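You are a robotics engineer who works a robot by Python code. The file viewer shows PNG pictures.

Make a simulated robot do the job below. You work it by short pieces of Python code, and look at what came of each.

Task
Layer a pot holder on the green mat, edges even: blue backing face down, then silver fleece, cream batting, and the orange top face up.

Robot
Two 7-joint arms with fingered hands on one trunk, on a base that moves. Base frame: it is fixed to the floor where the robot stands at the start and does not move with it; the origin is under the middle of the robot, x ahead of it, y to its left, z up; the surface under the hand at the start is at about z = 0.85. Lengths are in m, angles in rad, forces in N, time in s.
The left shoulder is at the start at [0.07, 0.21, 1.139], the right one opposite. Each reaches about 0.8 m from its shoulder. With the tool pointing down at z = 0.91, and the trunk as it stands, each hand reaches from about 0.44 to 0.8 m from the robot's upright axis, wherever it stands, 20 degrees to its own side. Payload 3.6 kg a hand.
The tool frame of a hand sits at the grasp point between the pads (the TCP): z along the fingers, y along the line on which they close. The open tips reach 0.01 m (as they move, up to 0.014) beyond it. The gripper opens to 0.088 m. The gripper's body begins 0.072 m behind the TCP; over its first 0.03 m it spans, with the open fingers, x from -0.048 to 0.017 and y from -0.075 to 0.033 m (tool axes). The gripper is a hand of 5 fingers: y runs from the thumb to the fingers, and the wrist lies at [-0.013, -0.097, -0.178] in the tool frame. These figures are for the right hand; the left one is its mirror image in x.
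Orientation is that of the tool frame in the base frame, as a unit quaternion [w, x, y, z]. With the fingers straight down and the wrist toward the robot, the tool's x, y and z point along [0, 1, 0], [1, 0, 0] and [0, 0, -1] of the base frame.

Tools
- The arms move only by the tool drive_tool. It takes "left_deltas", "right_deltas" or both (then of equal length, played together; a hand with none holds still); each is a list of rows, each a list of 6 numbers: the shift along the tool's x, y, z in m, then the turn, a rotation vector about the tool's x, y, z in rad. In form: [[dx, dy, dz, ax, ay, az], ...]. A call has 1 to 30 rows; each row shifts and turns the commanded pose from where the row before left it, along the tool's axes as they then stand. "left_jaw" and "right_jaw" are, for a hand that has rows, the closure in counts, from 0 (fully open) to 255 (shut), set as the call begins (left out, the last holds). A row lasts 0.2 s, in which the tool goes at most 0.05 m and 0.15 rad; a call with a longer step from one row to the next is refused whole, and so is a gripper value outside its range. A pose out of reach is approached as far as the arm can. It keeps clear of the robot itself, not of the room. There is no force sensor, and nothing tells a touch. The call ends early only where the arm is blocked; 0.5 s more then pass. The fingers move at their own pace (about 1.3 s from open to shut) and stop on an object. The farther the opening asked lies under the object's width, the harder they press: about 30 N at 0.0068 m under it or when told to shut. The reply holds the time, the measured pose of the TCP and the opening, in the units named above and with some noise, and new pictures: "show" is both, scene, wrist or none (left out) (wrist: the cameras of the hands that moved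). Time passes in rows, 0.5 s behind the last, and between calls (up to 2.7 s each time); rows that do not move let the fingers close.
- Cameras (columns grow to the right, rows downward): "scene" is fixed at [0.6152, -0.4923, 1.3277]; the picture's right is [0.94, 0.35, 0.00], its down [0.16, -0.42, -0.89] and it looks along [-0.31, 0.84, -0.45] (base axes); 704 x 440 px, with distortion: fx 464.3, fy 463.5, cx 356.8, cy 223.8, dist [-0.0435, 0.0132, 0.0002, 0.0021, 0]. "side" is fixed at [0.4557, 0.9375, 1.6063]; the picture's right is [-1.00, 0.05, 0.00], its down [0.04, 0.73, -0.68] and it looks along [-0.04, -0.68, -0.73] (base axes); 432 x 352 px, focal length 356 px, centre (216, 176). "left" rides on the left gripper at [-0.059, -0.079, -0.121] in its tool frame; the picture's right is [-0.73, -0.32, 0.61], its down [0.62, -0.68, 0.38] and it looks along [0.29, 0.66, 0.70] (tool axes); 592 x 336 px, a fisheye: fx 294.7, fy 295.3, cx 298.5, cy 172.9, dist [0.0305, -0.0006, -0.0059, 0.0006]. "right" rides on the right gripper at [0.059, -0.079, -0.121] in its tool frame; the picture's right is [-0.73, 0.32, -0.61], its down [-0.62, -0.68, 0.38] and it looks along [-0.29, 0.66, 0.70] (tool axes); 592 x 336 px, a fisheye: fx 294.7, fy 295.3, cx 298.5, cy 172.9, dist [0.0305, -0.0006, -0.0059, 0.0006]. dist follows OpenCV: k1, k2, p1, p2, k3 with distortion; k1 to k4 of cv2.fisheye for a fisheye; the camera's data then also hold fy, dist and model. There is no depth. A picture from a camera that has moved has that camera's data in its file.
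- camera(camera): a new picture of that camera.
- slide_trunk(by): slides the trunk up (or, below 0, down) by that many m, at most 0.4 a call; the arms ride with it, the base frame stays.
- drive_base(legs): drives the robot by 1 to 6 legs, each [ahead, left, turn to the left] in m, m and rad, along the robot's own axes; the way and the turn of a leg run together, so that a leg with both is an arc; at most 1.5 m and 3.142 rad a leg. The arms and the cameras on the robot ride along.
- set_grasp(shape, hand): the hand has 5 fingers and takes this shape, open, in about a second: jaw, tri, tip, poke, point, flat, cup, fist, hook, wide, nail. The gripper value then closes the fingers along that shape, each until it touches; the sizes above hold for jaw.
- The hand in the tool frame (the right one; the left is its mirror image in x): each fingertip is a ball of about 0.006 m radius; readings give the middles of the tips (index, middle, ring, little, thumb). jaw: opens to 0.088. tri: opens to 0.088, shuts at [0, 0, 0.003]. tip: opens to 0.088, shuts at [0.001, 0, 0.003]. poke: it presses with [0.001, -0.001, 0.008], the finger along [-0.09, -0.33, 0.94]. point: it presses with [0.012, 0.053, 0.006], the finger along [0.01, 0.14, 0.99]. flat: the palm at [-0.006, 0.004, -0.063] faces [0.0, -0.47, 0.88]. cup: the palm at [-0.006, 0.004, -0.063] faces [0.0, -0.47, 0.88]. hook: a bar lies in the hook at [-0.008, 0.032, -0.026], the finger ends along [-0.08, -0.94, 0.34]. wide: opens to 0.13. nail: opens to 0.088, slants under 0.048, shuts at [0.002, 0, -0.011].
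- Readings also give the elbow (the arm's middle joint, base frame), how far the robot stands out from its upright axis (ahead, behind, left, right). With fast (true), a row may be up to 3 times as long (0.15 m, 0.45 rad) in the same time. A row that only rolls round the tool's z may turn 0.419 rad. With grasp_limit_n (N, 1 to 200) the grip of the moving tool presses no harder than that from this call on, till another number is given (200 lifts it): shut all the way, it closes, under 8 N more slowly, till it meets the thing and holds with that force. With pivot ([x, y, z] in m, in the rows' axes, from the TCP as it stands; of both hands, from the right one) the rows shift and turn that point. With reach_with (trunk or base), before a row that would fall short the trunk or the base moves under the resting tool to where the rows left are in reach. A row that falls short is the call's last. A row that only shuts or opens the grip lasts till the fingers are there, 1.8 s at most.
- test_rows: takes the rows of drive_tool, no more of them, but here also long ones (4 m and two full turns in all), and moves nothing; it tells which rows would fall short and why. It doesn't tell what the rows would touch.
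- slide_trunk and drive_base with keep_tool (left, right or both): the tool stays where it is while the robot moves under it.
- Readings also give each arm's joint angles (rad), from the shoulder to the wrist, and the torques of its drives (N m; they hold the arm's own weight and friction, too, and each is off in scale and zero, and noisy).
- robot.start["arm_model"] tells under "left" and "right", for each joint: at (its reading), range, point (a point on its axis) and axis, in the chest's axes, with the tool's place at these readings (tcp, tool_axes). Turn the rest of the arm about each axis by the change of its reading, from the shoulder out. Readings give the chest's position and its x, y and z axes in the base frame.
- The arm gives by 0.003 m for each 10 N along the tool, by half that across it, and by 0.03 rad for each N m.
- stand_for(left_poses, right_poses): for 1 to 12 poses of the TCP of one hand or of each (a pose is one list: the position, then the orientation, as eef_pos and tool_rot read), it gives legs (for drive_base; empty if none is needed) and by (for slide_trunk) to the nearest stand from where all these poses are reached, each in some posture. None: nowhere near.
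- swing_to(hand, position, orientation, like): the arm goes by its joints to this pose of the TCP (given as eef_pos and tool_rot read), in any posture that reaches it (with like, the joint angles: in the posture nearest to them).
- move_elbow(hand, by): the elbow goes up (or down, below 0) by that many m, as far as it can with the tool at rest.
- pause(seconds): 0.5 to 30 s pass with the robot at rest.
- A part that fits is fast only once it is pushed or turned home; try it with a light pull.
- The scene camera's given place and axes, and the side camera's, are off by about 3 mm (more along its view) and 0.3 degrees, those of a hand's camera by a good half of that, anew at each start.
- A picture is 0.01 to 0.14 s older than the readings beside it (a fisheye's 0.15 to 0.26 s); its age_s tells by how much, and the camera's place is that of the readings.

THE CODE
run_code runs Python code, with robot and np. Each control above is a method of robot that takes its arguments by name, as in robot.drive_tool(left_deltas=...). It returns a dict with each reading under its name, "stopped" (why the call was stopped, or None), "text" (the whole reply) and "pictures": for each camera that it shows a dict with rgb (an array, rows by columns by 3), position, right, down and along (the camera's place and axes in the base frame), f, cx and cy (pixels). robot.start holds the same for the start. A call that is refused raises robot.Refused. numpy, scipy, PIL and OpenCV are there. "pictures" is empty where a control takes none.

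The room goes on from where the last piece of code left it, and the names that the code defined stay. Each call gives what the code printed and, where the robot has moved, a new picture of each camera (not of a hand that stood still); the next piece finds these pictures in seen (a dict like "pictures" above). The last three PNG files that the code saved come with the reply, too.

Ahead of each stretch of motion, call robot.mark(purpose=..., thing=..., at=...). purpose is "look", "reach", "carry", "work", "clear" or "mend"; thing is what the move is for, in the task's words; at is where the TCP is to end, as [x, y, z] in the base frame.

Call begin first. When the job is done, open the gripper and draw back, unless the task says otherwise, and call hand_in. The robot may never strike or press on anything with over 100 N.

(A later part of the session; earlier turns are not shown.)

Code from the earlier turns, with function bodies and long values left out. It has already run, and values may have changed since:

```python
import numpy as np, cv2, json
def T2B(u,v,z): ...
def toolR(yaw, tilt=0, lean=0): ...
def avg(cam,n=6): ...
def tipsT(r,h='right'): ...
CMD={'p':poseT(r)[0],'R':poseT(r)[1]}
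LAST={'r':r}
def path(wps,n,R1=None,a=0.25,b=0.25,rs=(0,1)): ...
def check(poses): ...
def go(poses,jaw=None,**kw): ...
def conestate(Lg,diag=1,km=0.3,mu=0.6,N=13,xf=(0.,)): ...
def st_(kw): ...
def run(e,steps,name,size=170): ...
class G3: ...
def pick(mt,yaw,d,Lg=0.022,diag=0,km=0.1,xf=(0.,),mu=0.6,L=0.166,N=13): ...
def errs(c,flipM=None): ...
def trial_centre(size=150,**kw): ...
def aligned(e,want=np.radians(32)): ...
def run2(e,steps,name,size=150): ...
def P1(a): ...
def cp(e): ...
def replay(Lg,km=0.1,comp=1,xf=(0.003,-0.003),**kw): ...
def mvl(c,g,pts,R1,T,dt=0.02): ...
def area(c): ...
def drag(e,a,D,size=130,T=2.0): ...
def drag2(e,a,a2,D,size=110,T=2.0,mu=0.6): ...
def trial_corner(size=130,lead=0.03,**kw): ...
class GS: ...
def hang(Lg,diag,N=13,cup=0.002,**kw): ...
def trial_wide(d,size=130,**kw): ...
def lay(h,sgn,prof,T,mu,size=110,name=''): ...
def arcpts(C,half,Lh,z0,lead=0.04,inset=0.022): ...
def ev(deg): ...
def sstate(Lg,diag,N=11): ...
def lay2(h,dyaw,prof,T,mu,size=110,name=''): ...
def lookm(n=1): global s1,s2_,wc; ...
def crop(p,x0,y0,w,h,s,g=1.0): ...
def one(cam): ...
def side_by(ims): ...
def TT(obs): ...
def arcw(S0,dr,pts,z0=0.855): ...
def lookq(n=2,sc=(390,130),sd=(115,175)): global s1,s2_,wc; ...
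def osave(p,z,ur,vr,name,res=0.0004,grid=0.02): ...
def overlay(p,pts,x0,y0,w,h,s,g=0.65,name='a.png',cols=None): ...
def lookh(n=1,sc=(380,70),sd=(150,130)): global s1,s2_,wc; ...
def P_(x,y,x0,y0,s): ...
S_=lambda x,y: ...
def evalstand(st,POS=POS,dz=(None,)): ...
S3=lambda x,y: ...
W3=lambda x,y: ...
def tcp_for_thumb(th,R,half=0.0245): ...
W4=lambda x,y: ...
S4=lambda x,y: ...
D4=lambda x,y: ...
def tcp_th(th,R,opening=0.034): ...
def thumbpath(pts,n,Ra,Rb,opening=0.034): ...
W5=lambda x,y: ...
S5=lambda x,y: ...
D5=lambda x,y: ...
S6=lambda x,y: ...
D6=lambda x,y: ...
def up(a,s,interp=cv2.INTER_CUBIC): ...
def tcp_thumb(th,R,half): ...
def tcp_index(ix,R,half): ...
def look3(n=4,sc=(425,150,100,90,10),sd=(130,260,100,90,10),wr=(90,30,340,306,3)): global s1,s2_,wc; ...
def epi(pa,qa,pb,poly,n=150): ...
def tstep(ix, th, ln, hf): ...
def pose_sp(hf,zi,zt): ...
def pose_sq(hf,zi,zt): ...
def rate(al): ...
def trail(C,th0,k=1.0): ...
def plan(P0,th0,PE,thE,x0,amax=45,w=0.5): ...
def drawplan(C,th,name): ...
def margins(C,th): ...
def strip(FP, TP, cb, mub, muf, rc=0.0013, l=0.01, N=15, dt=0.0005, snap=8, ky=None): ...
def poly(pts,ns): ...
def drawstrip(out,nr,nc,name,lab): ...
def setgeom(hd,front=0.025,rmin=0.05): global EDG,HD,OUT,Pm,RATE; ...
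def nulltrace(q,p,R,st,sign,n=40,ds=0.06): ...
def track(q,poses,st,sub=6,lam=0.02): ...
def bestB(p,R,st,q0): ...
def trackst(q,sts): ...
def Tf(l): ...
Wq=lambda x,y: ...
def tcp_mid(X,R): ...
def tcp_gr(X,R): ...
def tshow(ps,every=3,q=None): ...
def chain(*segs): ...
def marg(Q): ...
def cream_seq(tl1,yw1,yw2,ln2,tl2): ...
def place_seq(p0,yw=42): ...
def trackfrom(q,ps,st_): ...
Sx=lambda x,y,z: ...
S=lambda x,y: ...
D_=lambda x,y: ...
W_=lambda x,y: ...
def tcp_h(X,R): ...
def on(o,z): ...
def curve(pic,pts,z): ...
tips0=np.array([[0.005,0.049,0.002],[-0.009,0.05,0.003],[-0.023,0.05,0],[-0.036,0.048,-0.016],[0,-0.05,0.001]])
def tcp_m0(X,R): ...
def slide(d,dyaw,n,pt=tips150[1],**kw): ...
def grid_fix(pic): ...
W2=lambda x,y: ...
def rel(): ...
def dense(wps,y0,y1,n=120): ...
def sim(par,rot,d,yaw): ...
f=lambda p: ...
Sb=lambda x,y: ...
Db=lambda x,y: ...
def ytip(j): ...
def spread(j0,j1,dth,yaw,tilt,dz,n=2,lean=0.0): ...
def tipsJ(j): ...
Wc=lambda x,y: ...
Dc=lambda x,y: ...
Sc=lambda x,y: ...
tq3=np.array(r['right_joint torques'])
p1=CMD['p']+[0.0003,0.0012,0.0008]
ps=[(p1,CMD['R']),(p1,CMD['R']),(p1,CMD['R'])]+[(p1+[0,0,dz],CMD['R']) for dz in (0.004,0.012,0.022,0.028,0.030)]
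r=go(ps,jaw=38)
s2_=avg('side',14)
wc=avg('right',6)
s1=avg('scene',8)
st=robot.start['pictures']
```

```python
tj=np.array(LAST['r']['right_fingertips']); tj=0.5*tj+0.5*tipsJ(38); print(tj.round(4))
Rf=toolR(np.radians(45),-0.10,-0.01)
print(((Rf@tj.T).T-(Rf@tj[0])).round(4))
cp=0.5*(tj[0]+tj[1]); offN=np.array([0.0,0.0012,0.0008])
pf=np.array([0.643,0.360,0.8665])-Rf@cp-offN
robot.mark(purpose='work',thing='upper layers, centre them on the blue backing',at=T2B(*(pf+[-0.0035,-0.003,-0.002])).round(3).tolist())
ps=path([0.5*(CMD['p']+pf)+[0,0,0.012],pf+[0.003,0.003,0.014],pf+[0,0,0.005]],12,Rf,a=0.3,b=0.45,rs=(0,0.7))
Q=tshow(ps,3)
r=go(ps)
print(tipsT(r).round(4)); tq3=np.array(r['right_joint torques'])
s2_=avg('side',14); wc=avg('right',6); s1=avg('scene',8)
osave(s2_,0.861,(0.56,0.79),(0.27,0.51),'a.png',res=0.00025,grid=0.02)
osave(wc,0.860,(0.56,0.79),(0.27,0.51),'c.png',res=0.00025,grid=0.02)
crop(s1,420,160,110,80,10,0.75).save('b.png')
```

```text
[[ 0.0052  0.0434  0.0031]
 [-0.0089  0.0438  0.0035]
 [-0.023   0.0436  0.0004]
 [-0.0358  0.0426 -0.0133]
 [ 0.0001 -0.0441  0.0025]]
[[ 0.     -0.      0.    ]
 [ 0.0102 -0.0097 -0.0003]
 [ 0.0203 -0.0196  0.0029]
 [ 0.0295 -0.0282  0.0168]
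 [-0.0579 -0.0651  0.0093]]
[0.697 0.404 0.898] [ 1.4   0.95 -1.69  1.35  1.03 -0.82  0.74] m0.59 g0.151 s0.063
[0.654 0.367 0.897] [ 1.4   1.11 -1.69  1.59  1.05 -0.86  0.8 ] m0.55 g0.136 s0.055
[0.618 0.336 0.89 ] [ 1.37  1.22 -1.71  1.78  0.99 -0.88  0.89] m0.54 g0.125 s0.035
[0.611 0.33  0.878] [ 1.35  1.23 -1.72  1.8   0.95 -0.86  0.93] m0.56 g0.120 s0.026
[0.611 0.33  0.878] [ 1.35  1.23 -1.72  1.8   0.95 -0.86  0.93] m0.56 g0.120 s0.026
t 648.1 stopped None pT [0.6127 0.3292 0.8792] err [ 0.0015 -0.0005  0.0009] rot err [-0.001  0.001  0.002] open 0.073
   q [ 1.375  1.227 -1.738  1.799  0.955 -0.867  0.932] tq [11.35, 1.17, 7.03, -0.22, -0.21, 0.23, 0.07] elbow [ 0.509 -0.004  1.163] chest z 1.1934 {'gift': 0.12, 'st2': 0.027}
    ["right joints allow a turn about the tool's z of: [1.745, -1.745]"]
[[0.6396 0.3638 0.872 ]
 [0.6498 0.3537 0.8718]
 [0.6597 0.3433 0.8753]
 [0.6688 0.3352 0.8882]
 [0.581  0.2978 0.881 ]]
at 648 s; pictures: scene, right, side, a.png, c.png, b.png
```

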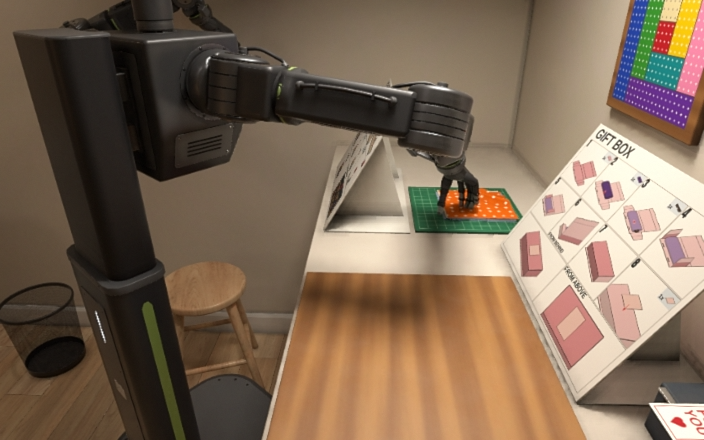

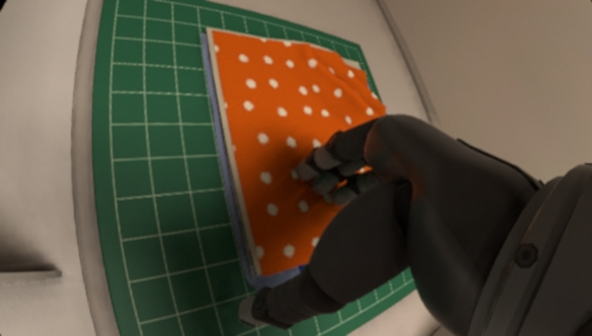

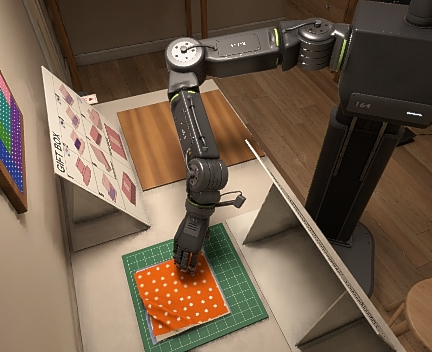

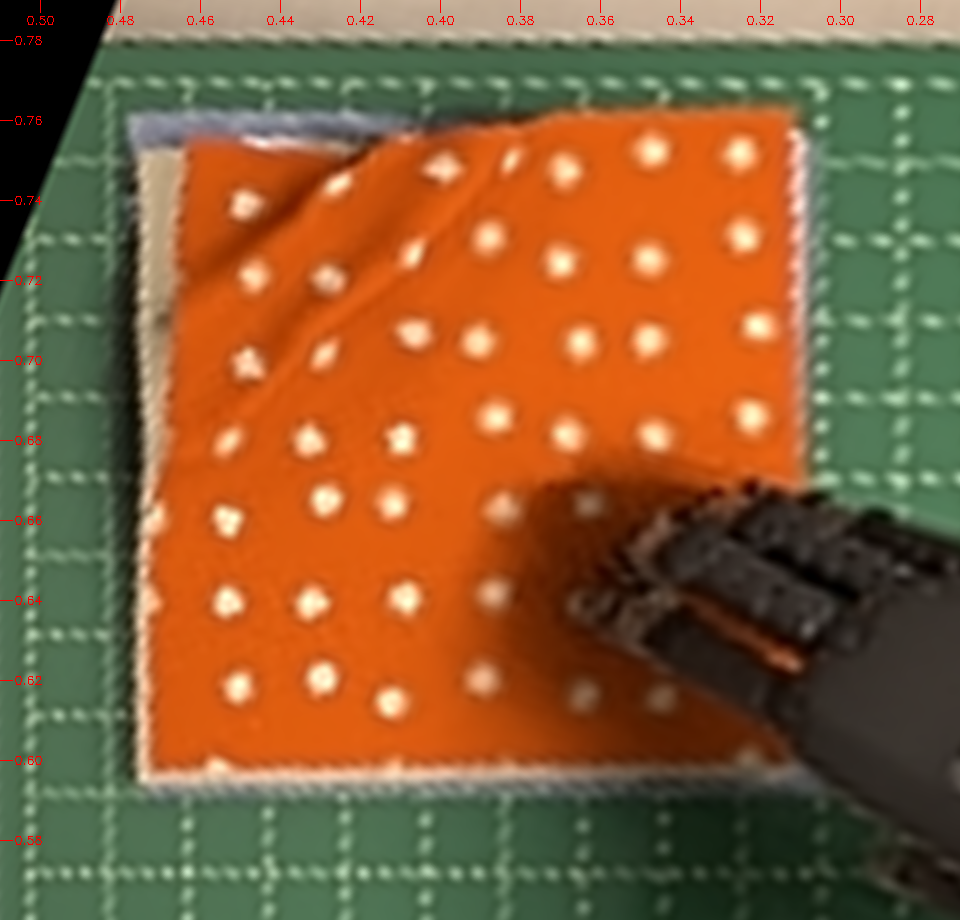

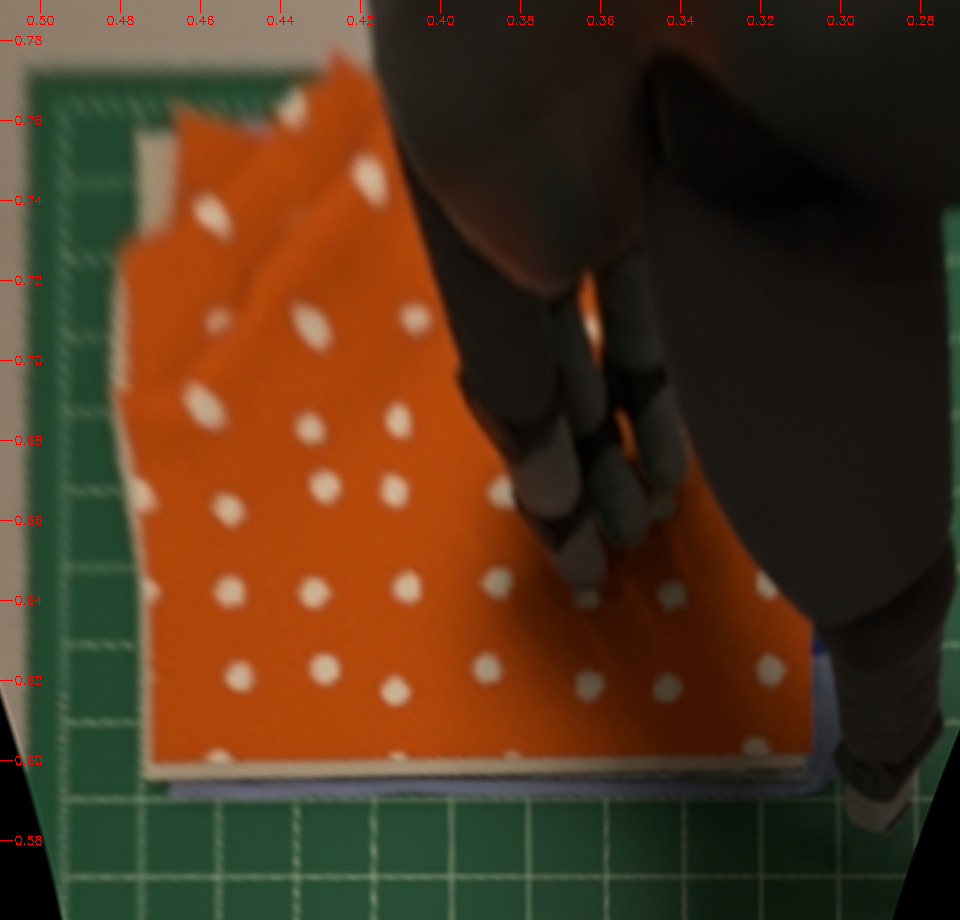

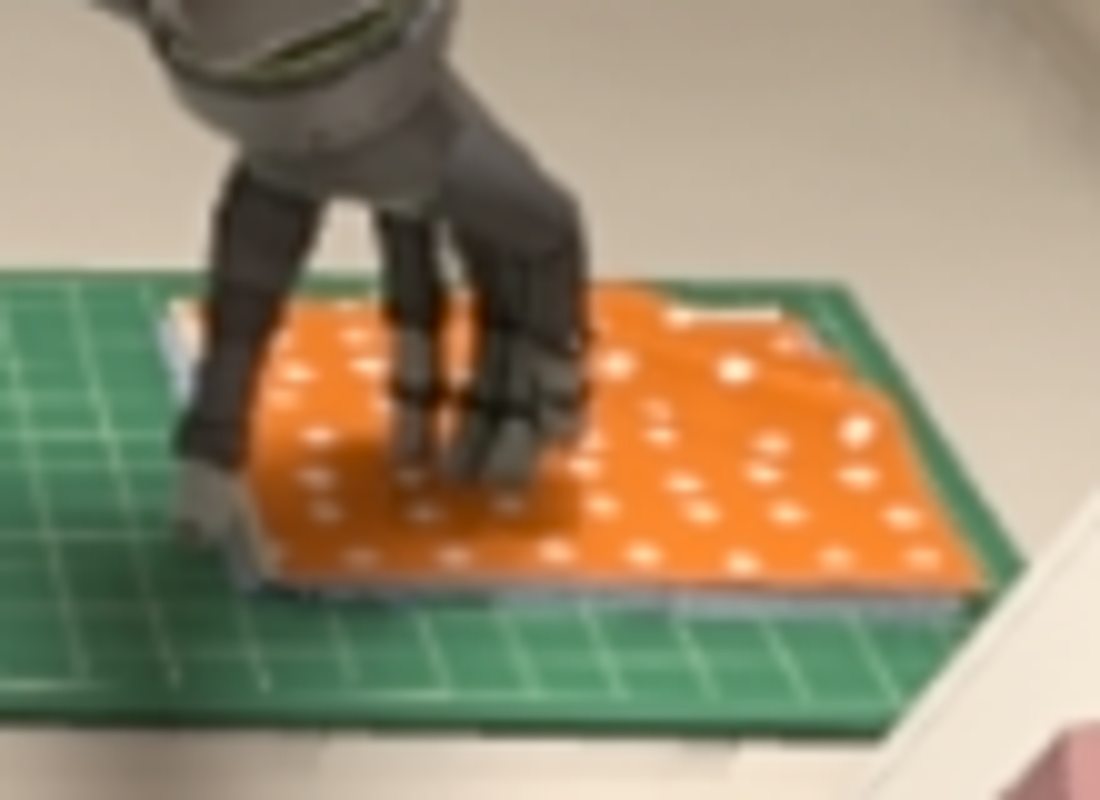

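```python
Rg=toolR(np.radians(46),-0.10,0.07)
mid_now=CMD['p']+CMD['R']@tj[1]
tgt=mid_now+np.array([-0.004,0.0045,0.8645-0.8718])
p1=tgt-Rg@tj[1]
ps=chain(([p1+[0,0,0.004],p1],5,Rg,dict(a=0.3,b=0.45,rs=(0,0.55))),([p1+[-0.0035,-0.003,0]],2,None,dict(a=0.2,b=0.3)))
Q=tshow(ps,2)
r=go(ps)
print(tipsT(r).round(4), np.array(r['right_joint torques'])-tq3)
s2_=avg('side',14); wc=avg('right',6)
osave(s2_,0.861,(0.56,0.79),(0.27,0.51),'a.png',res=0.00025,grid=0.02)
osave(wc,0.860,(0.56,0.79),(0.27,0.51),'c.png',res=0.00025,grid=0.02)
```

```text
[0.609 0.333 0.877] [ 1.37  1.24 -1.73  1.78  1.01 -0.81  0.9 ] m0.60 g0.122 s0.030
[0.608 0.333 0.872] [ 1.36  1.24 -1.74  1.77  1.02 -0.78  0.89] m0.64 g0.121 s0.031
[0.606 0.332 0.872] [ 1.35  1.24 -1.74  1.78  1.02 -0.78  0.9 ] m0.64 g0.120 s0.029
[0.604 0.33  0.872] [ 1.35  1.25 -1.74  1.79  1.01 -0.78  0.91] m0.63 g0.120 s0.028
t 650.0 stopped None pT [0.6051 0.3298 0.874 ] err [ 0.0007 -0.0006  0.0023] rot err [-0.015 -0.001  0.003] open 0.0738
   q [ 1.344  1.251 -1.728  1.796  0.997 -0.777  0.918] tq [8.14, 1.85, 4.71, 0.63, 0.2, -0.01, 0.11] elbow [ 0.509 -0.016  1.161] chest z 1.1934 {'gift': 0.12, 'st2': 0.028}
    ["right joints allow a turn about the tool's z of: [1.92, -1.745]"]
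[[0.6314 0.365  0.8679]
 [0.6437 0.3563 0.8669]
 [0.6518 0.3446 0.8689]
 [0.6615 0.3358 0.8808]
 [0.5737 0.298  0.8752]] [-3.21  0.68 -2.32  0.85  0.41 -0.24  0.04]
at 650 s; pictures: scene, right, side, a.png, c.png
```

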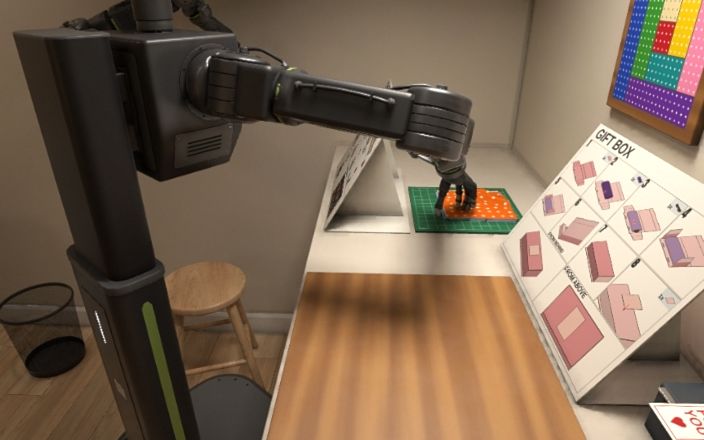

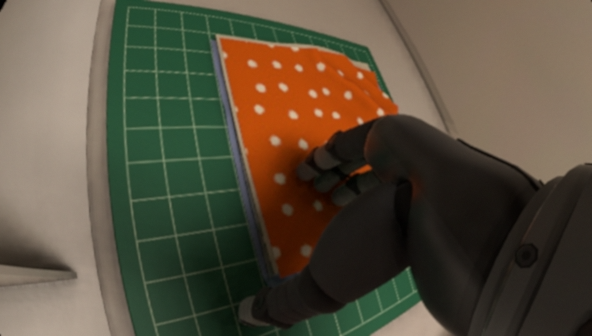

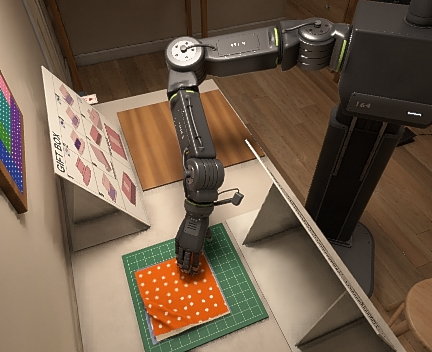

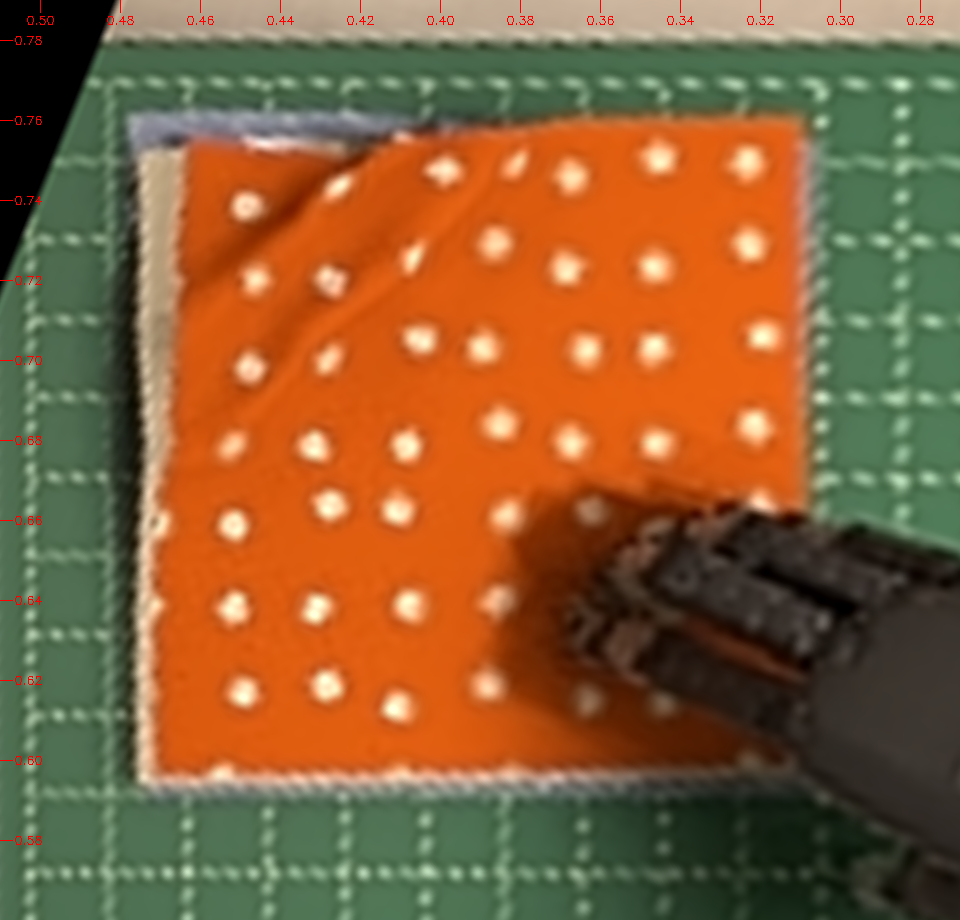

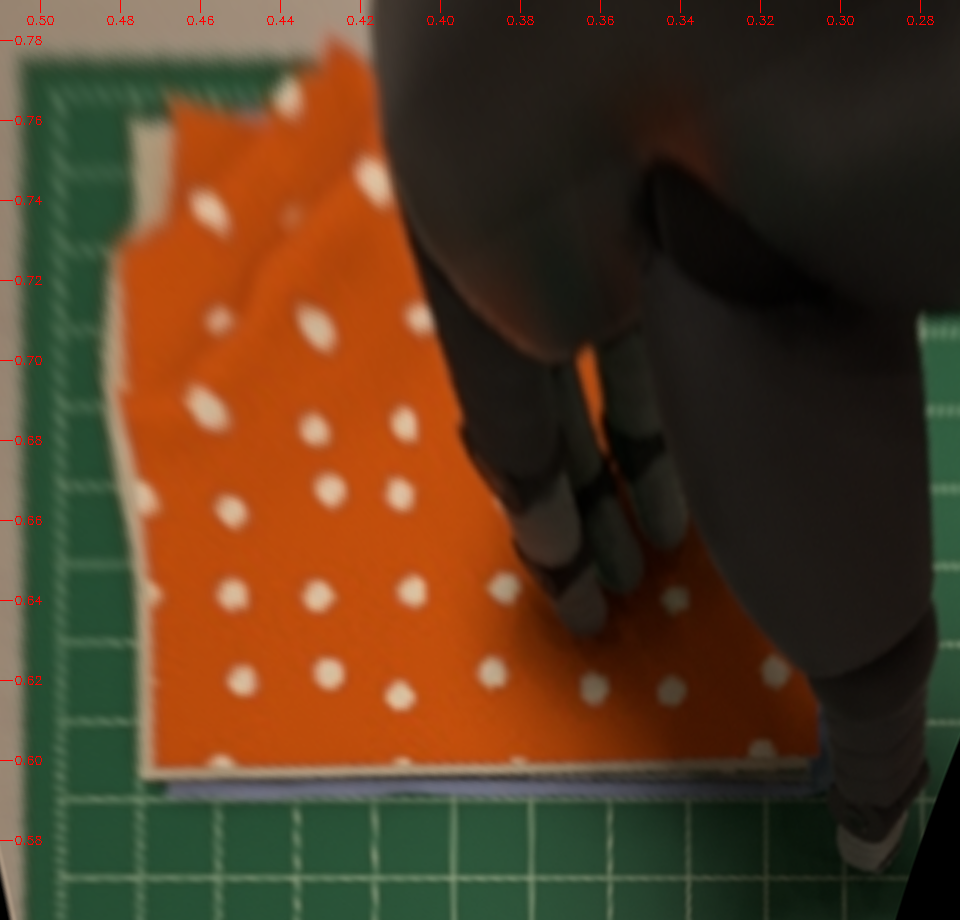

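```python
p0=CMD['p'].copy()
Re=toolR(np.radians(48),-0.03,0.05)
psE=chain(([p0+[-0.0003,0.0005,0.014]],4,None,dict(a=0.5,b=0.0)),
          ([(0.612,0.305,0.915),(0.595,0.22,0.95),(0.555,0.13,0.98)],16,Re,dict(a=0.15,b=0.4)))
Q=tshow(psE,2)
print(check(psE)['text'][:40])
```

```text
[0.604 0.331 0.876] [ 1.35  1.26 -1.72  1.8   1.01 -0.79  0.91] m0.63 g0.122 s0.029
[0.604 0.331 0.886] [ 1.37  1.26 -1.72  1.82  1.02 -0.81  0.9 ] m0.60 g0.125 s0.032
[0.609 0.321 0.899] [ 1.39  1.3  -1.71  1.84  1.06 -0.82  0.86] m0.59 g0.119 s0.040
[0.611 0.29  0.924] [ 1.43  1.42 -1.69  1.91  1.11 -0.84  0.77] m0.57 g0.105 s0.046
[0.604 0.253 0.939] [ 1.45  1.56 -1.68  2.01  1.14 -0.84  0.71] m0.50 g0.099 s0.035
[0.594 0.215 0.952] [ 1.46  1.71 -1.67  2.11  1.18 -0.84  0.63] m0.41 g0.105 s0.042
[0.58  0.179 0.964] [ 1.46  1.85 -1.65  2.19  1.24 -0.83  0.53] m0.32 g0.123 s0.066
[0.567 0.152 0.973] [ 1.46  1.97 -1.63  2.25  1.29 -0.82  0.45] m0.26 g0.139 s0.091
[0.558 0.135 0.978] [ 1.46  2.05 -1.63  2.29  1.33 -0.82  0.4 ] m0.22 g0.150 s0.107
[0.555 0.13  0.98 ] [ 1.46  2.07 -1.62  2.3   1.34 -0.81  0.38] m0.21 g0.153 s0.113
[0.555 0.13  0.98 ] [ 1.46  2.07 -1.62  2.3   1.34 -0.81  0.38] m0.21 g0.153 s0.113
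max step 0.0205 0.007
every row is in reach
right fingertips at the last pose, as now bent (base frame): [[0.497, 0.344, 0.976], [0.51, 0.34, 0.975], [0.523, 0.333, 0.978], [0.535, 0.327, 0.99], [0.466, 0.26, 0.979]]
every row is in reach
right fingertips a
at 650 s; pictures: scene, side
```

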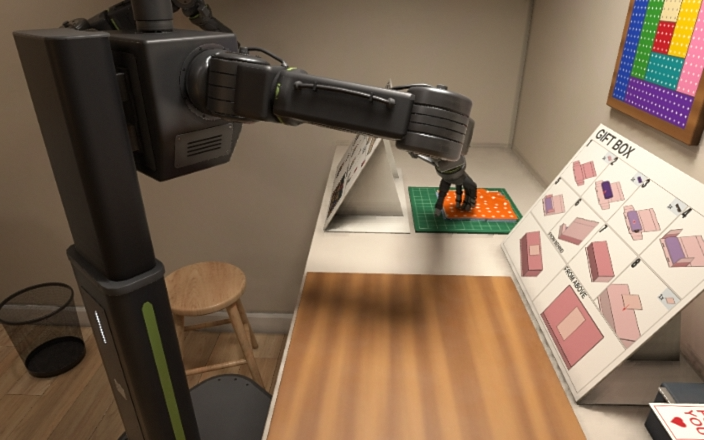

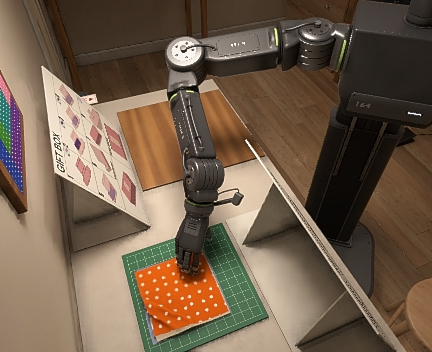

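```python
robot.mark(purpose='clear',thing='layered pot holder',at=T2B(0.56,0.13,0.98).round(3).tolist())
r=go(path([p0+[0.0,0.0005,0.016]],3,a=0.5,b=0.2))
psE=path([(0.617,0.305,0.915),(0.606,0.22,0.948),(0.56,0.13,0.98)],14,Re,a=0.2,b=0.4)
Q=tshow(psE,3)
r=go(psE,jaw=0)
s2_=avg('side',16); wc=avg('right',6); s1=avg('scene',12)
osave(s2_,0.860,(0.56,0.79),(0.27,0.51),'a.png',res=0.00025,grid=0.02)
crop(wc,130,0,220,160,5,0.6).save('c.png')
crop(s1,420,170,110,70,11,0.75).save('b.png')
```

```text
t 651.1 stopped None pT [0.6048 0.3305 0.8868] err [ 0.0004 -0.0004 -0.0009] rot err [-0.006  0.003 -0.001] open 0.072
   q [ 1.368  1.267 -1.712  1.817  1.037 -0.813  0.888] tq [11.86, 2.11, 7.56, -0.07, -0.1, 0.17, 0.04] elbow [ 0.508 -0.019  1.166] chest z 1.1934 {'gift': 0.124, 'st2': 0.032}
    ["right joints allow a turn about the tool's z of: [1.745, -1.745]"]
[0.617 0.306 0.914] [ 1.41  1.36 -1.69  1.85  1.12 -0.83  0.78] m0.58 g0.107 s0.049
[0.61  0.239 0.942] [ 1.44  1.6  -1.67  2.01  1.19 -0.83  0.64] m0.50 g0.091 s0.043
[0.588 0.174 0.965] [ 1.46  1.86 -1.65  2.16  1.28 -0.82  0.48] m0.35 g0.116 s0.074
[0.565 0.137 0.978] [ 1.46  2.03 -1.63  2.26  1.34 -0.81  0.38] m0.25 g0.143 s0.107
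[0.56 0.13 0.98] [ 1.46  2.06 -1.62  2.28  1.36 -0.81  0.35] m0.23 g0.149 s0.114
t 654.3 stopped None pT [0.5606 0.1293 0.978 ] err [ 0.0006 -0.0007 -0.002 ] rot err [-0.001  0.001 -0.004] open 0.0813
   q [ 1.471  2.053 -1.644  2.272  1.346 -0.813  0.353] tq [0.32, 1.23, 6.61, -0.13, -0.01, 0.33, 0.06] elbow [ 0.358 -0.195  1.205] chest z 1.1952 {'gift': 0.146, 'st2': 0.113}
    ["right joints allow a turn about the tool's z of: [0.873, -1.396]"]
at 674 s; pictures: scene, right, side, a.png, c.png, b.png
```

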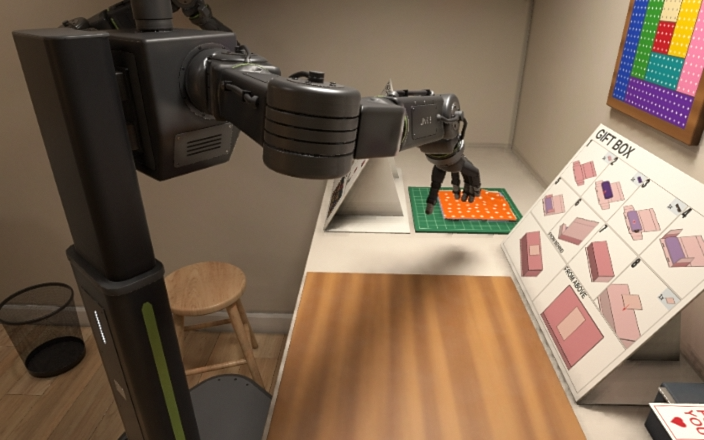

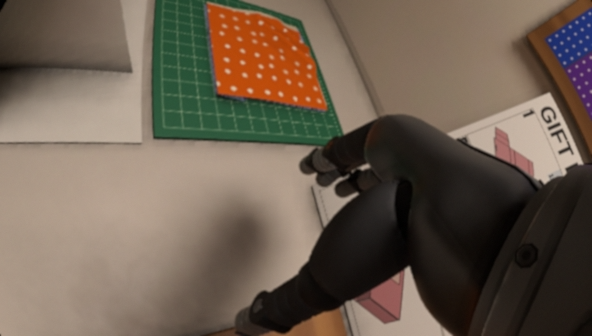

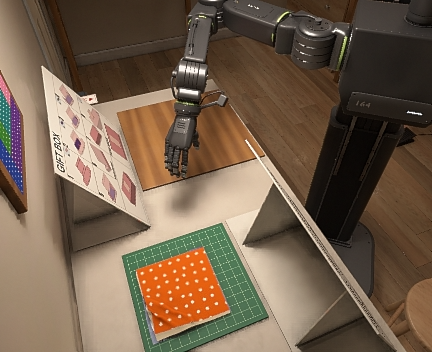

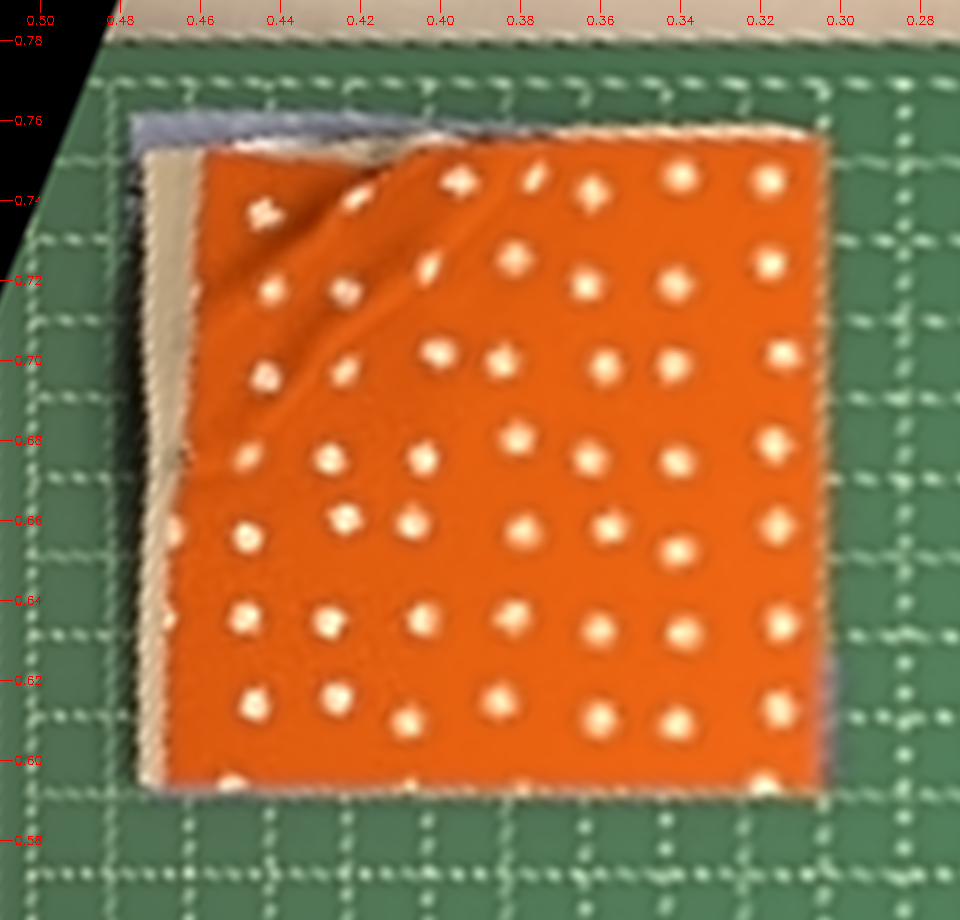

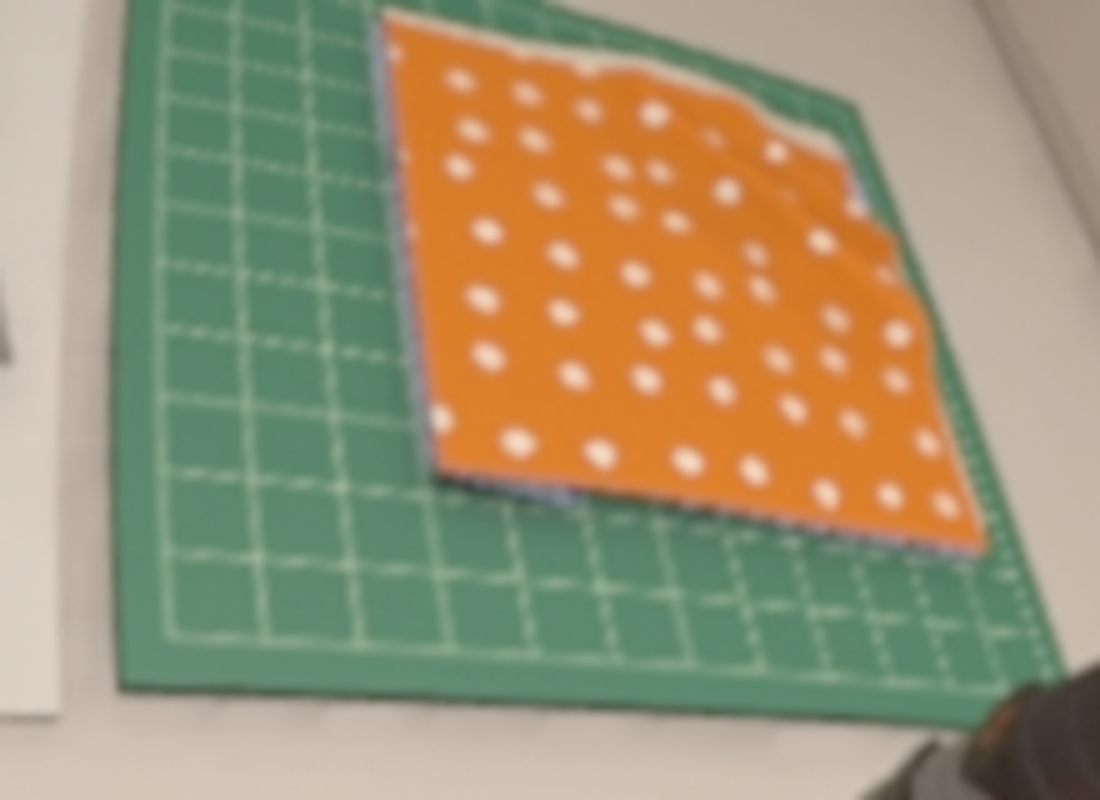

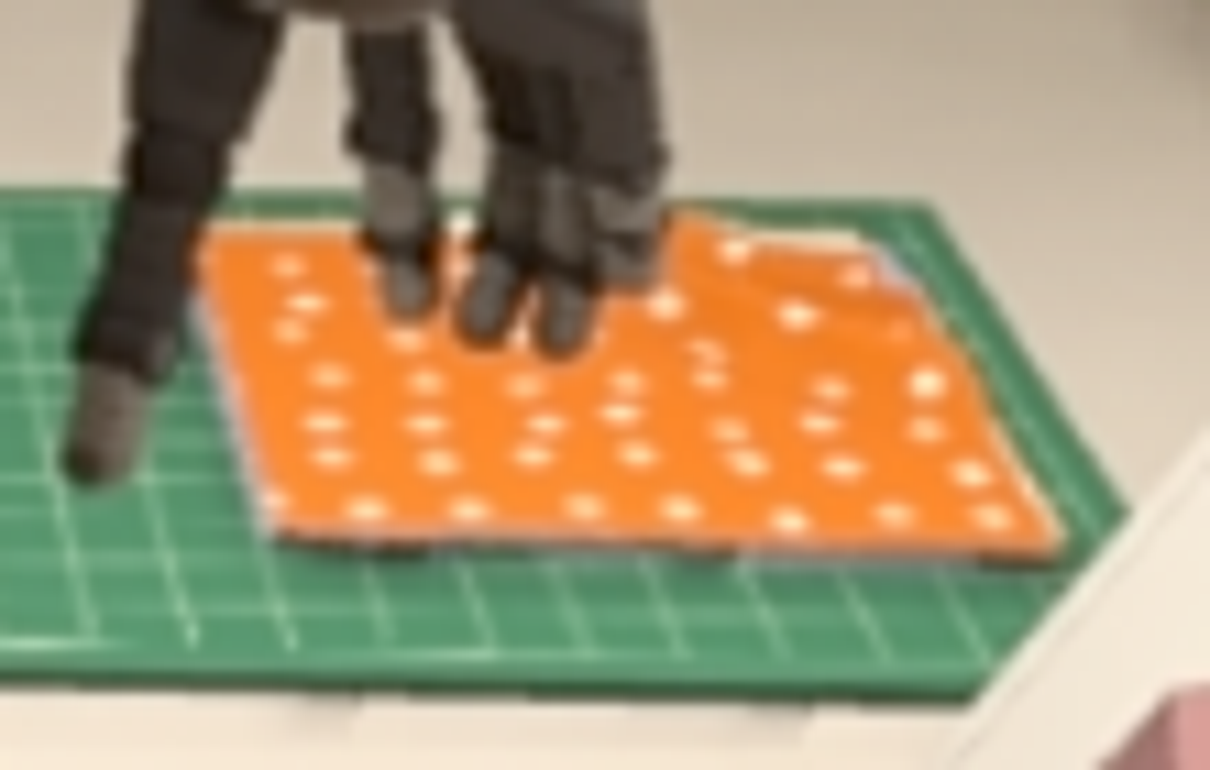

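```python
tj=np.array(LAST['r']['right_fingertips']); tj=0.5*tj+0.5*tips0; print(tj.round(4))
print(((Rg@tj.T).T-(Rg@tj[1])).round(4))
offN=np.array([0.0005,0.001,0.001])
pf=np.array([0.689,0.411,0.8667])-Rg@tj[1]-offN
robot.mark(purpose='mend',thing='orange top, even with the batting',at=T2B(*(pf+[0.002,0.005,-0.001])).round(3).tolist())
ps=path([(0.606,0.22,0.948),(0.632,0.32,0.912),pf+[-0.001,-0.004,0.014],pf+[0,0,0.0035]],17,Rg,a=0.25,b=0.4,rs=(0.2,0.8))
Q=tshow(ps,3)
r=go(ps)
print(tipsT(r).round(4)); tq3=np.array(r['right_joint torques']); print(np.array(r['right_fingertips']))
```

```text
[[ 0.0052  0.0486  0.0026]
 [-0.0091  0.0503  0.0035]
 [-0.0234  0.0502  0.0005]
 [-0.0359  0.0479 -0.0162]
 [ 0.0002 -0.0506  0.001 ]]
[[-0.0112  0.0088  0.002 ]
 [-0.      0.      0.    ]
 [ 0.0105 -0.01    0.002 ]
 [ 0.0198 -0.02    0.0179]
 [-0.0761 -0.0656  0.0132]]
[0.574 0.152 0.972] [ 1.47  1.96 -1.66  2.22  1.3  -0.81  0.42] m0.29 g0.131 s0.093
[0.603 0.213 0.951] [ 1.47  1.7  -1.7   2.06  1.2  -0.81  0.57] m0.45 g0.094 s0.052
[0.623 0.282 0.926] [ 1.45  1.43 -1.71  1.87  1.16 -0.81  0.7 ] m0.60 g0.091 s0.059
[0.639 0.346 0.904] [ 1.42  1.2  -1.72  1.65  1.18 -0.81  0.73] m0.61 g0.121 s0.064
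[0.647 0.378 0.885] [ 1.39  1.07 -1.72  1.51  1.19 -0.77  0.73] m0.64 g0.135 s0.065
[0.648 0.38  0.878] [ 1.38  1.06 -1.73  1.49  1.18 -0.75  0.73] m0.66 g0.135 s0.065
t 679.3 stopped None pT [0.6473 0.381  0.8786] err [-0.0003  0.0005  0.0003] rot err [-0.004  0.001  0.001] open 0.0813
   q [ 1.375  1.066 -1.712  1.504  1.171 -0.764  0.742] tq [13.89, 1.11, 7.33, -0.43, -0.19, 0.3, 0.08] elbow [0.516 0.043 1.159] chest z 1.1941 {'gift': 0.136, 'st2': 0.064}
    ["right joints allow a turn about the tool's z of: [1.745, -1.396]"]
[[0.6766 0.4192 0.8711]
 [0.6885 0.4106 0.8691]
 [0.6991 0.4003 0.8711]
 [0.7078 0.3903 0.8878]
 [0.6115 0.3448 0.8825]]
[[ 0.0053  0.0483  0.0033]
 [-0.0093  0.0506  0.004 ]
 [-0.0239  0.0504  0.001 ]
 [-0.0359  0.0477 -0.0164]
 [ 0.0005 -0.0511  0.001 ]]
at 680 s; pictures: scene, right, side
```

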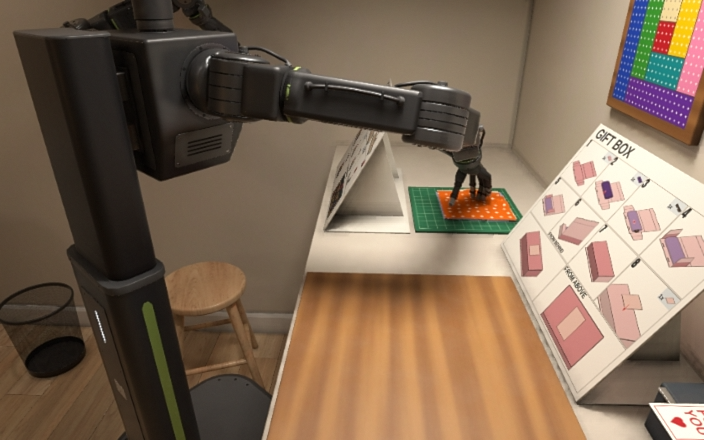

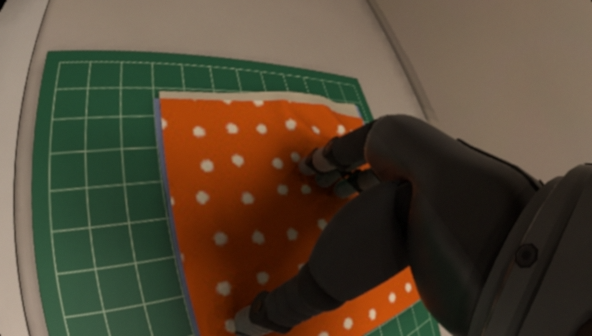

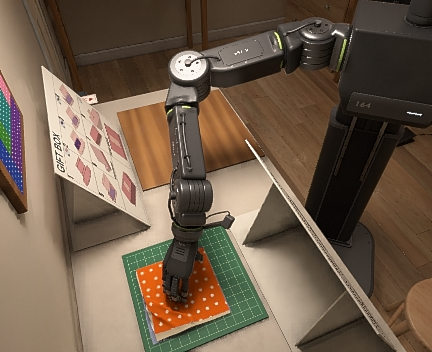

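```python
p1=CMD['p']+[0,0,-0.0039]
ps=chain(([p1],3,None,dict(a=0.3,b=0.5)),([p1+[0.0018,0.0045,0]],3,None,dict(a=0.3,b=0.3)))
r=go(ps)
print(tipsT(r).round(4), np.array(r['right_joint torques'])-tq3); print(np.array(r['right_fingertips'])[1])
s2_=avg('side',12); wc=avg('right',4)
osave(s2_,0.860,(0.56,0.79),(0.27,0.51),'a.png',res=0.00025,grid=0.02)
osave(wc,0.860,(0.56,0.79),(0.27,0.51),'c.png',res=0.00025,grid=0.02)
```

```text
t 683.0 stopped None pT [0.6506 0.387  0.875 ] err [0.0012 0.0021 0.0006] rot err [-0.006  0.001  0.001] open 0.0812
   q [ 1.368  1.049 -1.709  1.484  1.173 -0.761  0.738] tq [14.76, 1.07, 7.22, -0.43, -0.14, 0.22, 0.07] elbow [0.517 0.047 1.157] chest z 1.1941 {'gift': 0.139, 'st2': 0.064}
    ["right joints allow a turn about the tool's z of: [1.745, -1.396]"]
[[0.6799 0.4252 0.8676]
 [0.6918 0.4167 0.8656]
 [0.7024 0.4064 0.8676]
 [0.7111 0.3964 0.8843]
 [0.6148 0.3508 0.8788]] [ 0.87 -0.04 -0.11  0.    0.05 -0.08 -0.01]
[-0.0093  0.0506  0.004 ]
at 692 s; pictures: scene, right, side, a.png, c.png
```

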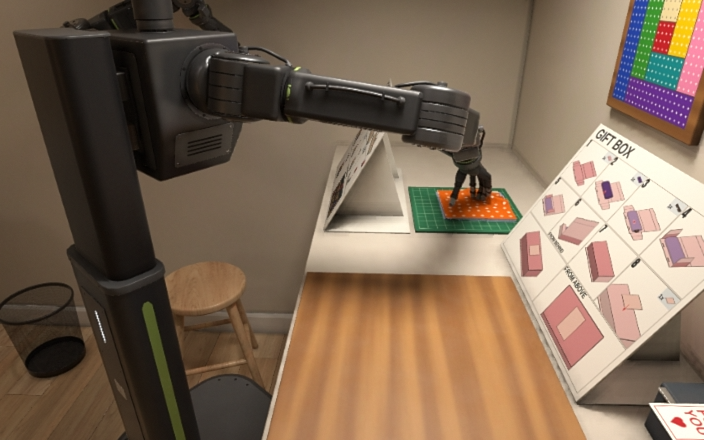

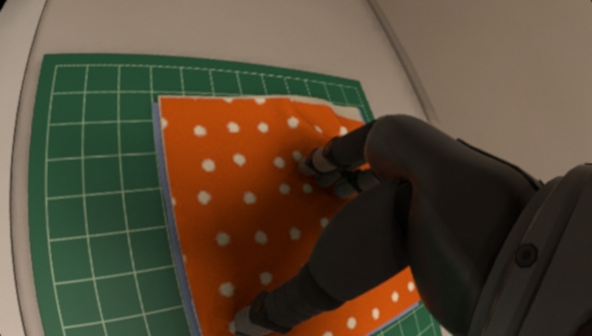

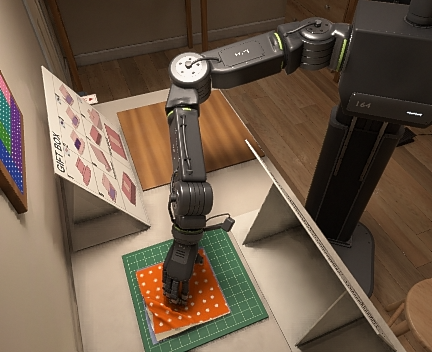

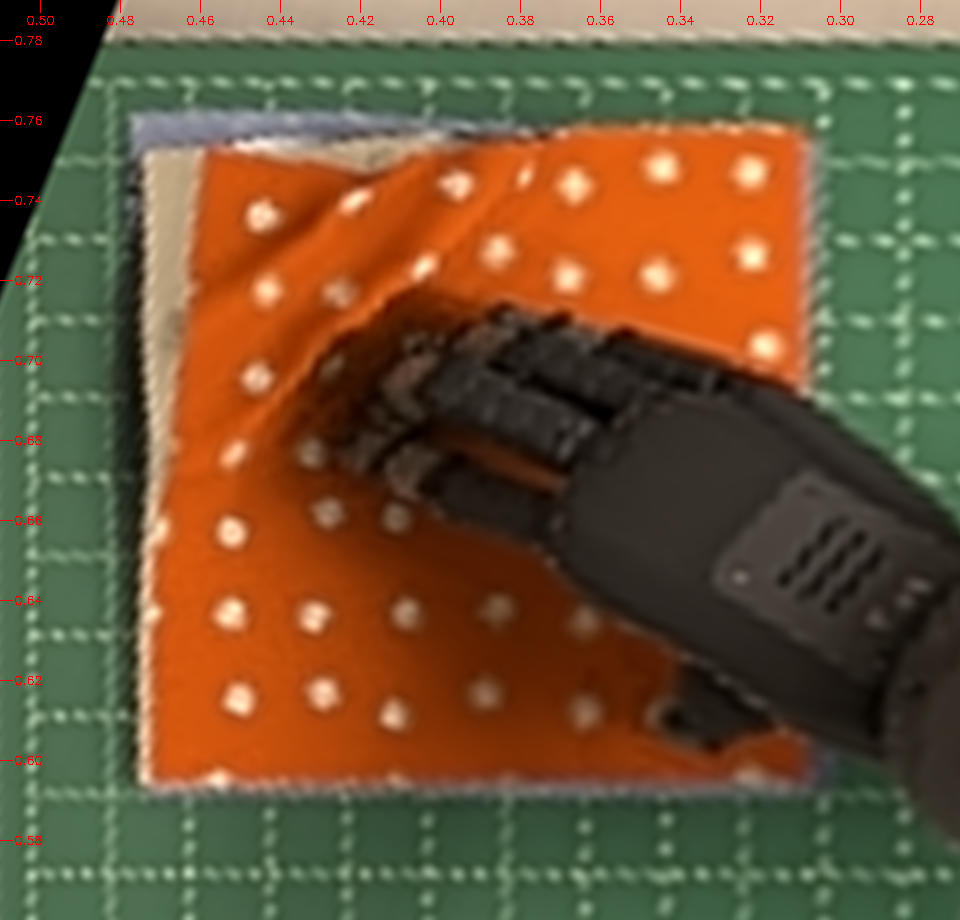

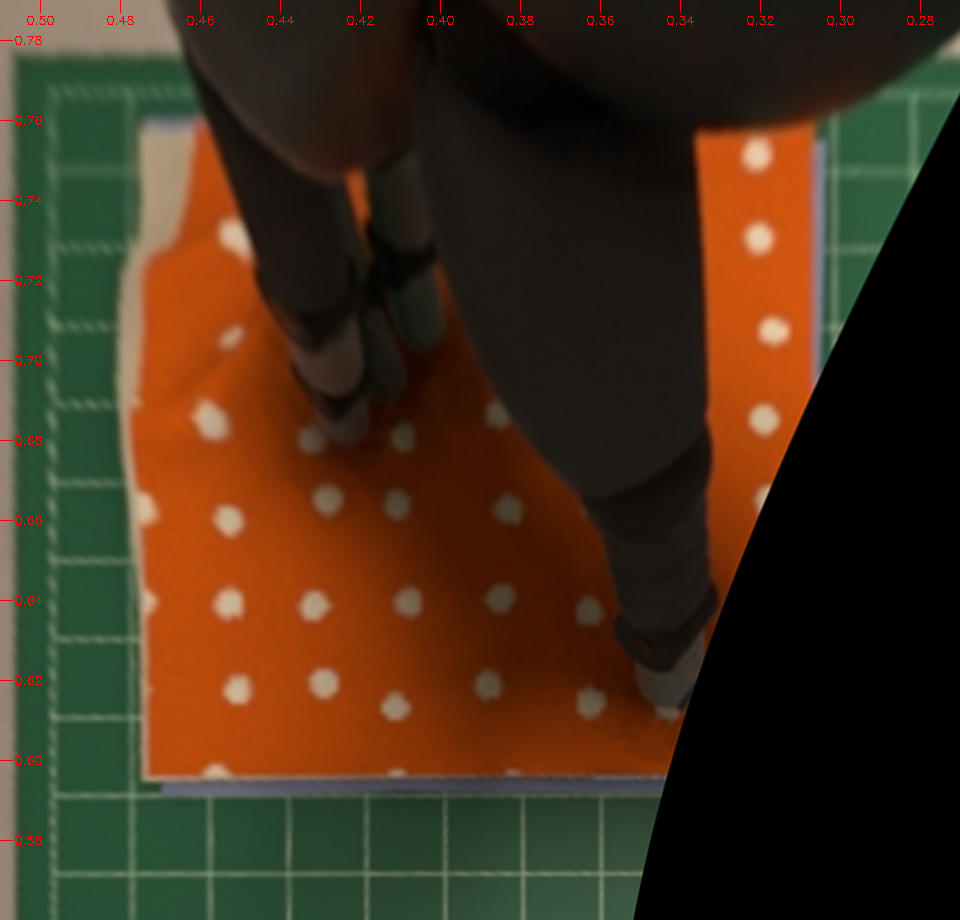

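```python
p0=CMD['p'].copy()
d_=np.array([0.7365-0.6918,0.4455-0.4167,0])
p1=p0+d_+[0,0,-0.0003]
robot.mark(purpose='work',thing='orange top, smooth its far-left corner outward',at=T2B(*(p1+[0.004,0.0105,0])).round(3).tolist())
ps=chain(([p0+[0,0,0.008],p0+0.25*d_+[0,0,0.017],p0+0.8*d_+[0,0,0.017],p1+[0,0,0.006],p1],11,None,dict(a=0.25,b=0.35)),([p1+[0.004,0.0105,-0.0003]],4,None,dict(a=0.3,b=0.3)))
Q=tshow(ps,5)
r=go(ps)
print(tipsT(r).round(4), np.array(r['right_joint torques'])-tq3); print(np.array(r['right_fingertips'])[1])
s2_=avg('side',8); wc=avg('right',3)
osave(s2_,0.860,(0.56,0.79),(0.27,0.51),'a.png',res=0.00025,grid=0.02)
osave(wc,0.860,(0.56,0.79),(0.27,0.51),'c.png',res=0.00025,grid=0.02)
```

```text
[0.67  0.398 0.891] [ 1.4   1.   -1.69  1.37  1.27 -0.78  0.63] m0.63 g0.144 s0.070
[0.694 0.414 0.875] [ 1.36  0.9  -1.67  1.17  1.36 -0.74  0.49] m0.67 g0.130 s0.068
[0.698 0.424 0.874] [ 1.36  0.85 -1.67  1.1   1.38 -0.74  0.46] m0.67 g0.133 s0.060
[0.698 0.424 0.874] [ 1.36  0.85 -1.67  1.1   1.38 -0.74  0.46] m0.67 g0.133 s0.060
t 697.7 stopped None pT [0.6978 0.4241 0.8746] err [-0.0003 -0.0002  0.0008] rot err [-0.009 -0.     0.001] open 0.0818
   q [ 1.353  0.852 -1.667  1.1    1.379 -0.735  0.464] tq [15.86, 1.03, 5.39, -0.16, -0.1, 0.32, 0.12] elbow [0.516 0.108 1.147] chest z 1.1974 {'gift': 0.133, 'st2': 0.06}
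    ["right joints allow a turn about the tool's z of: [1.396, -0.698]"]
[[0.7271 0.4623 0.8673]
 [0.7368 0.4508 0.8654]
 [0.7496 0.4434 0.8673]
 [0.7583 0.4334 0.884 ]
 [0.662  0.3874 0.8781]] [ 1.97 -0.08 -1.94  0.27  0.09  0.02  0.04]
[-0.0097  0.047   0.0043]
at 704 s; pictures: scene, right, side, a.png, c.png
```

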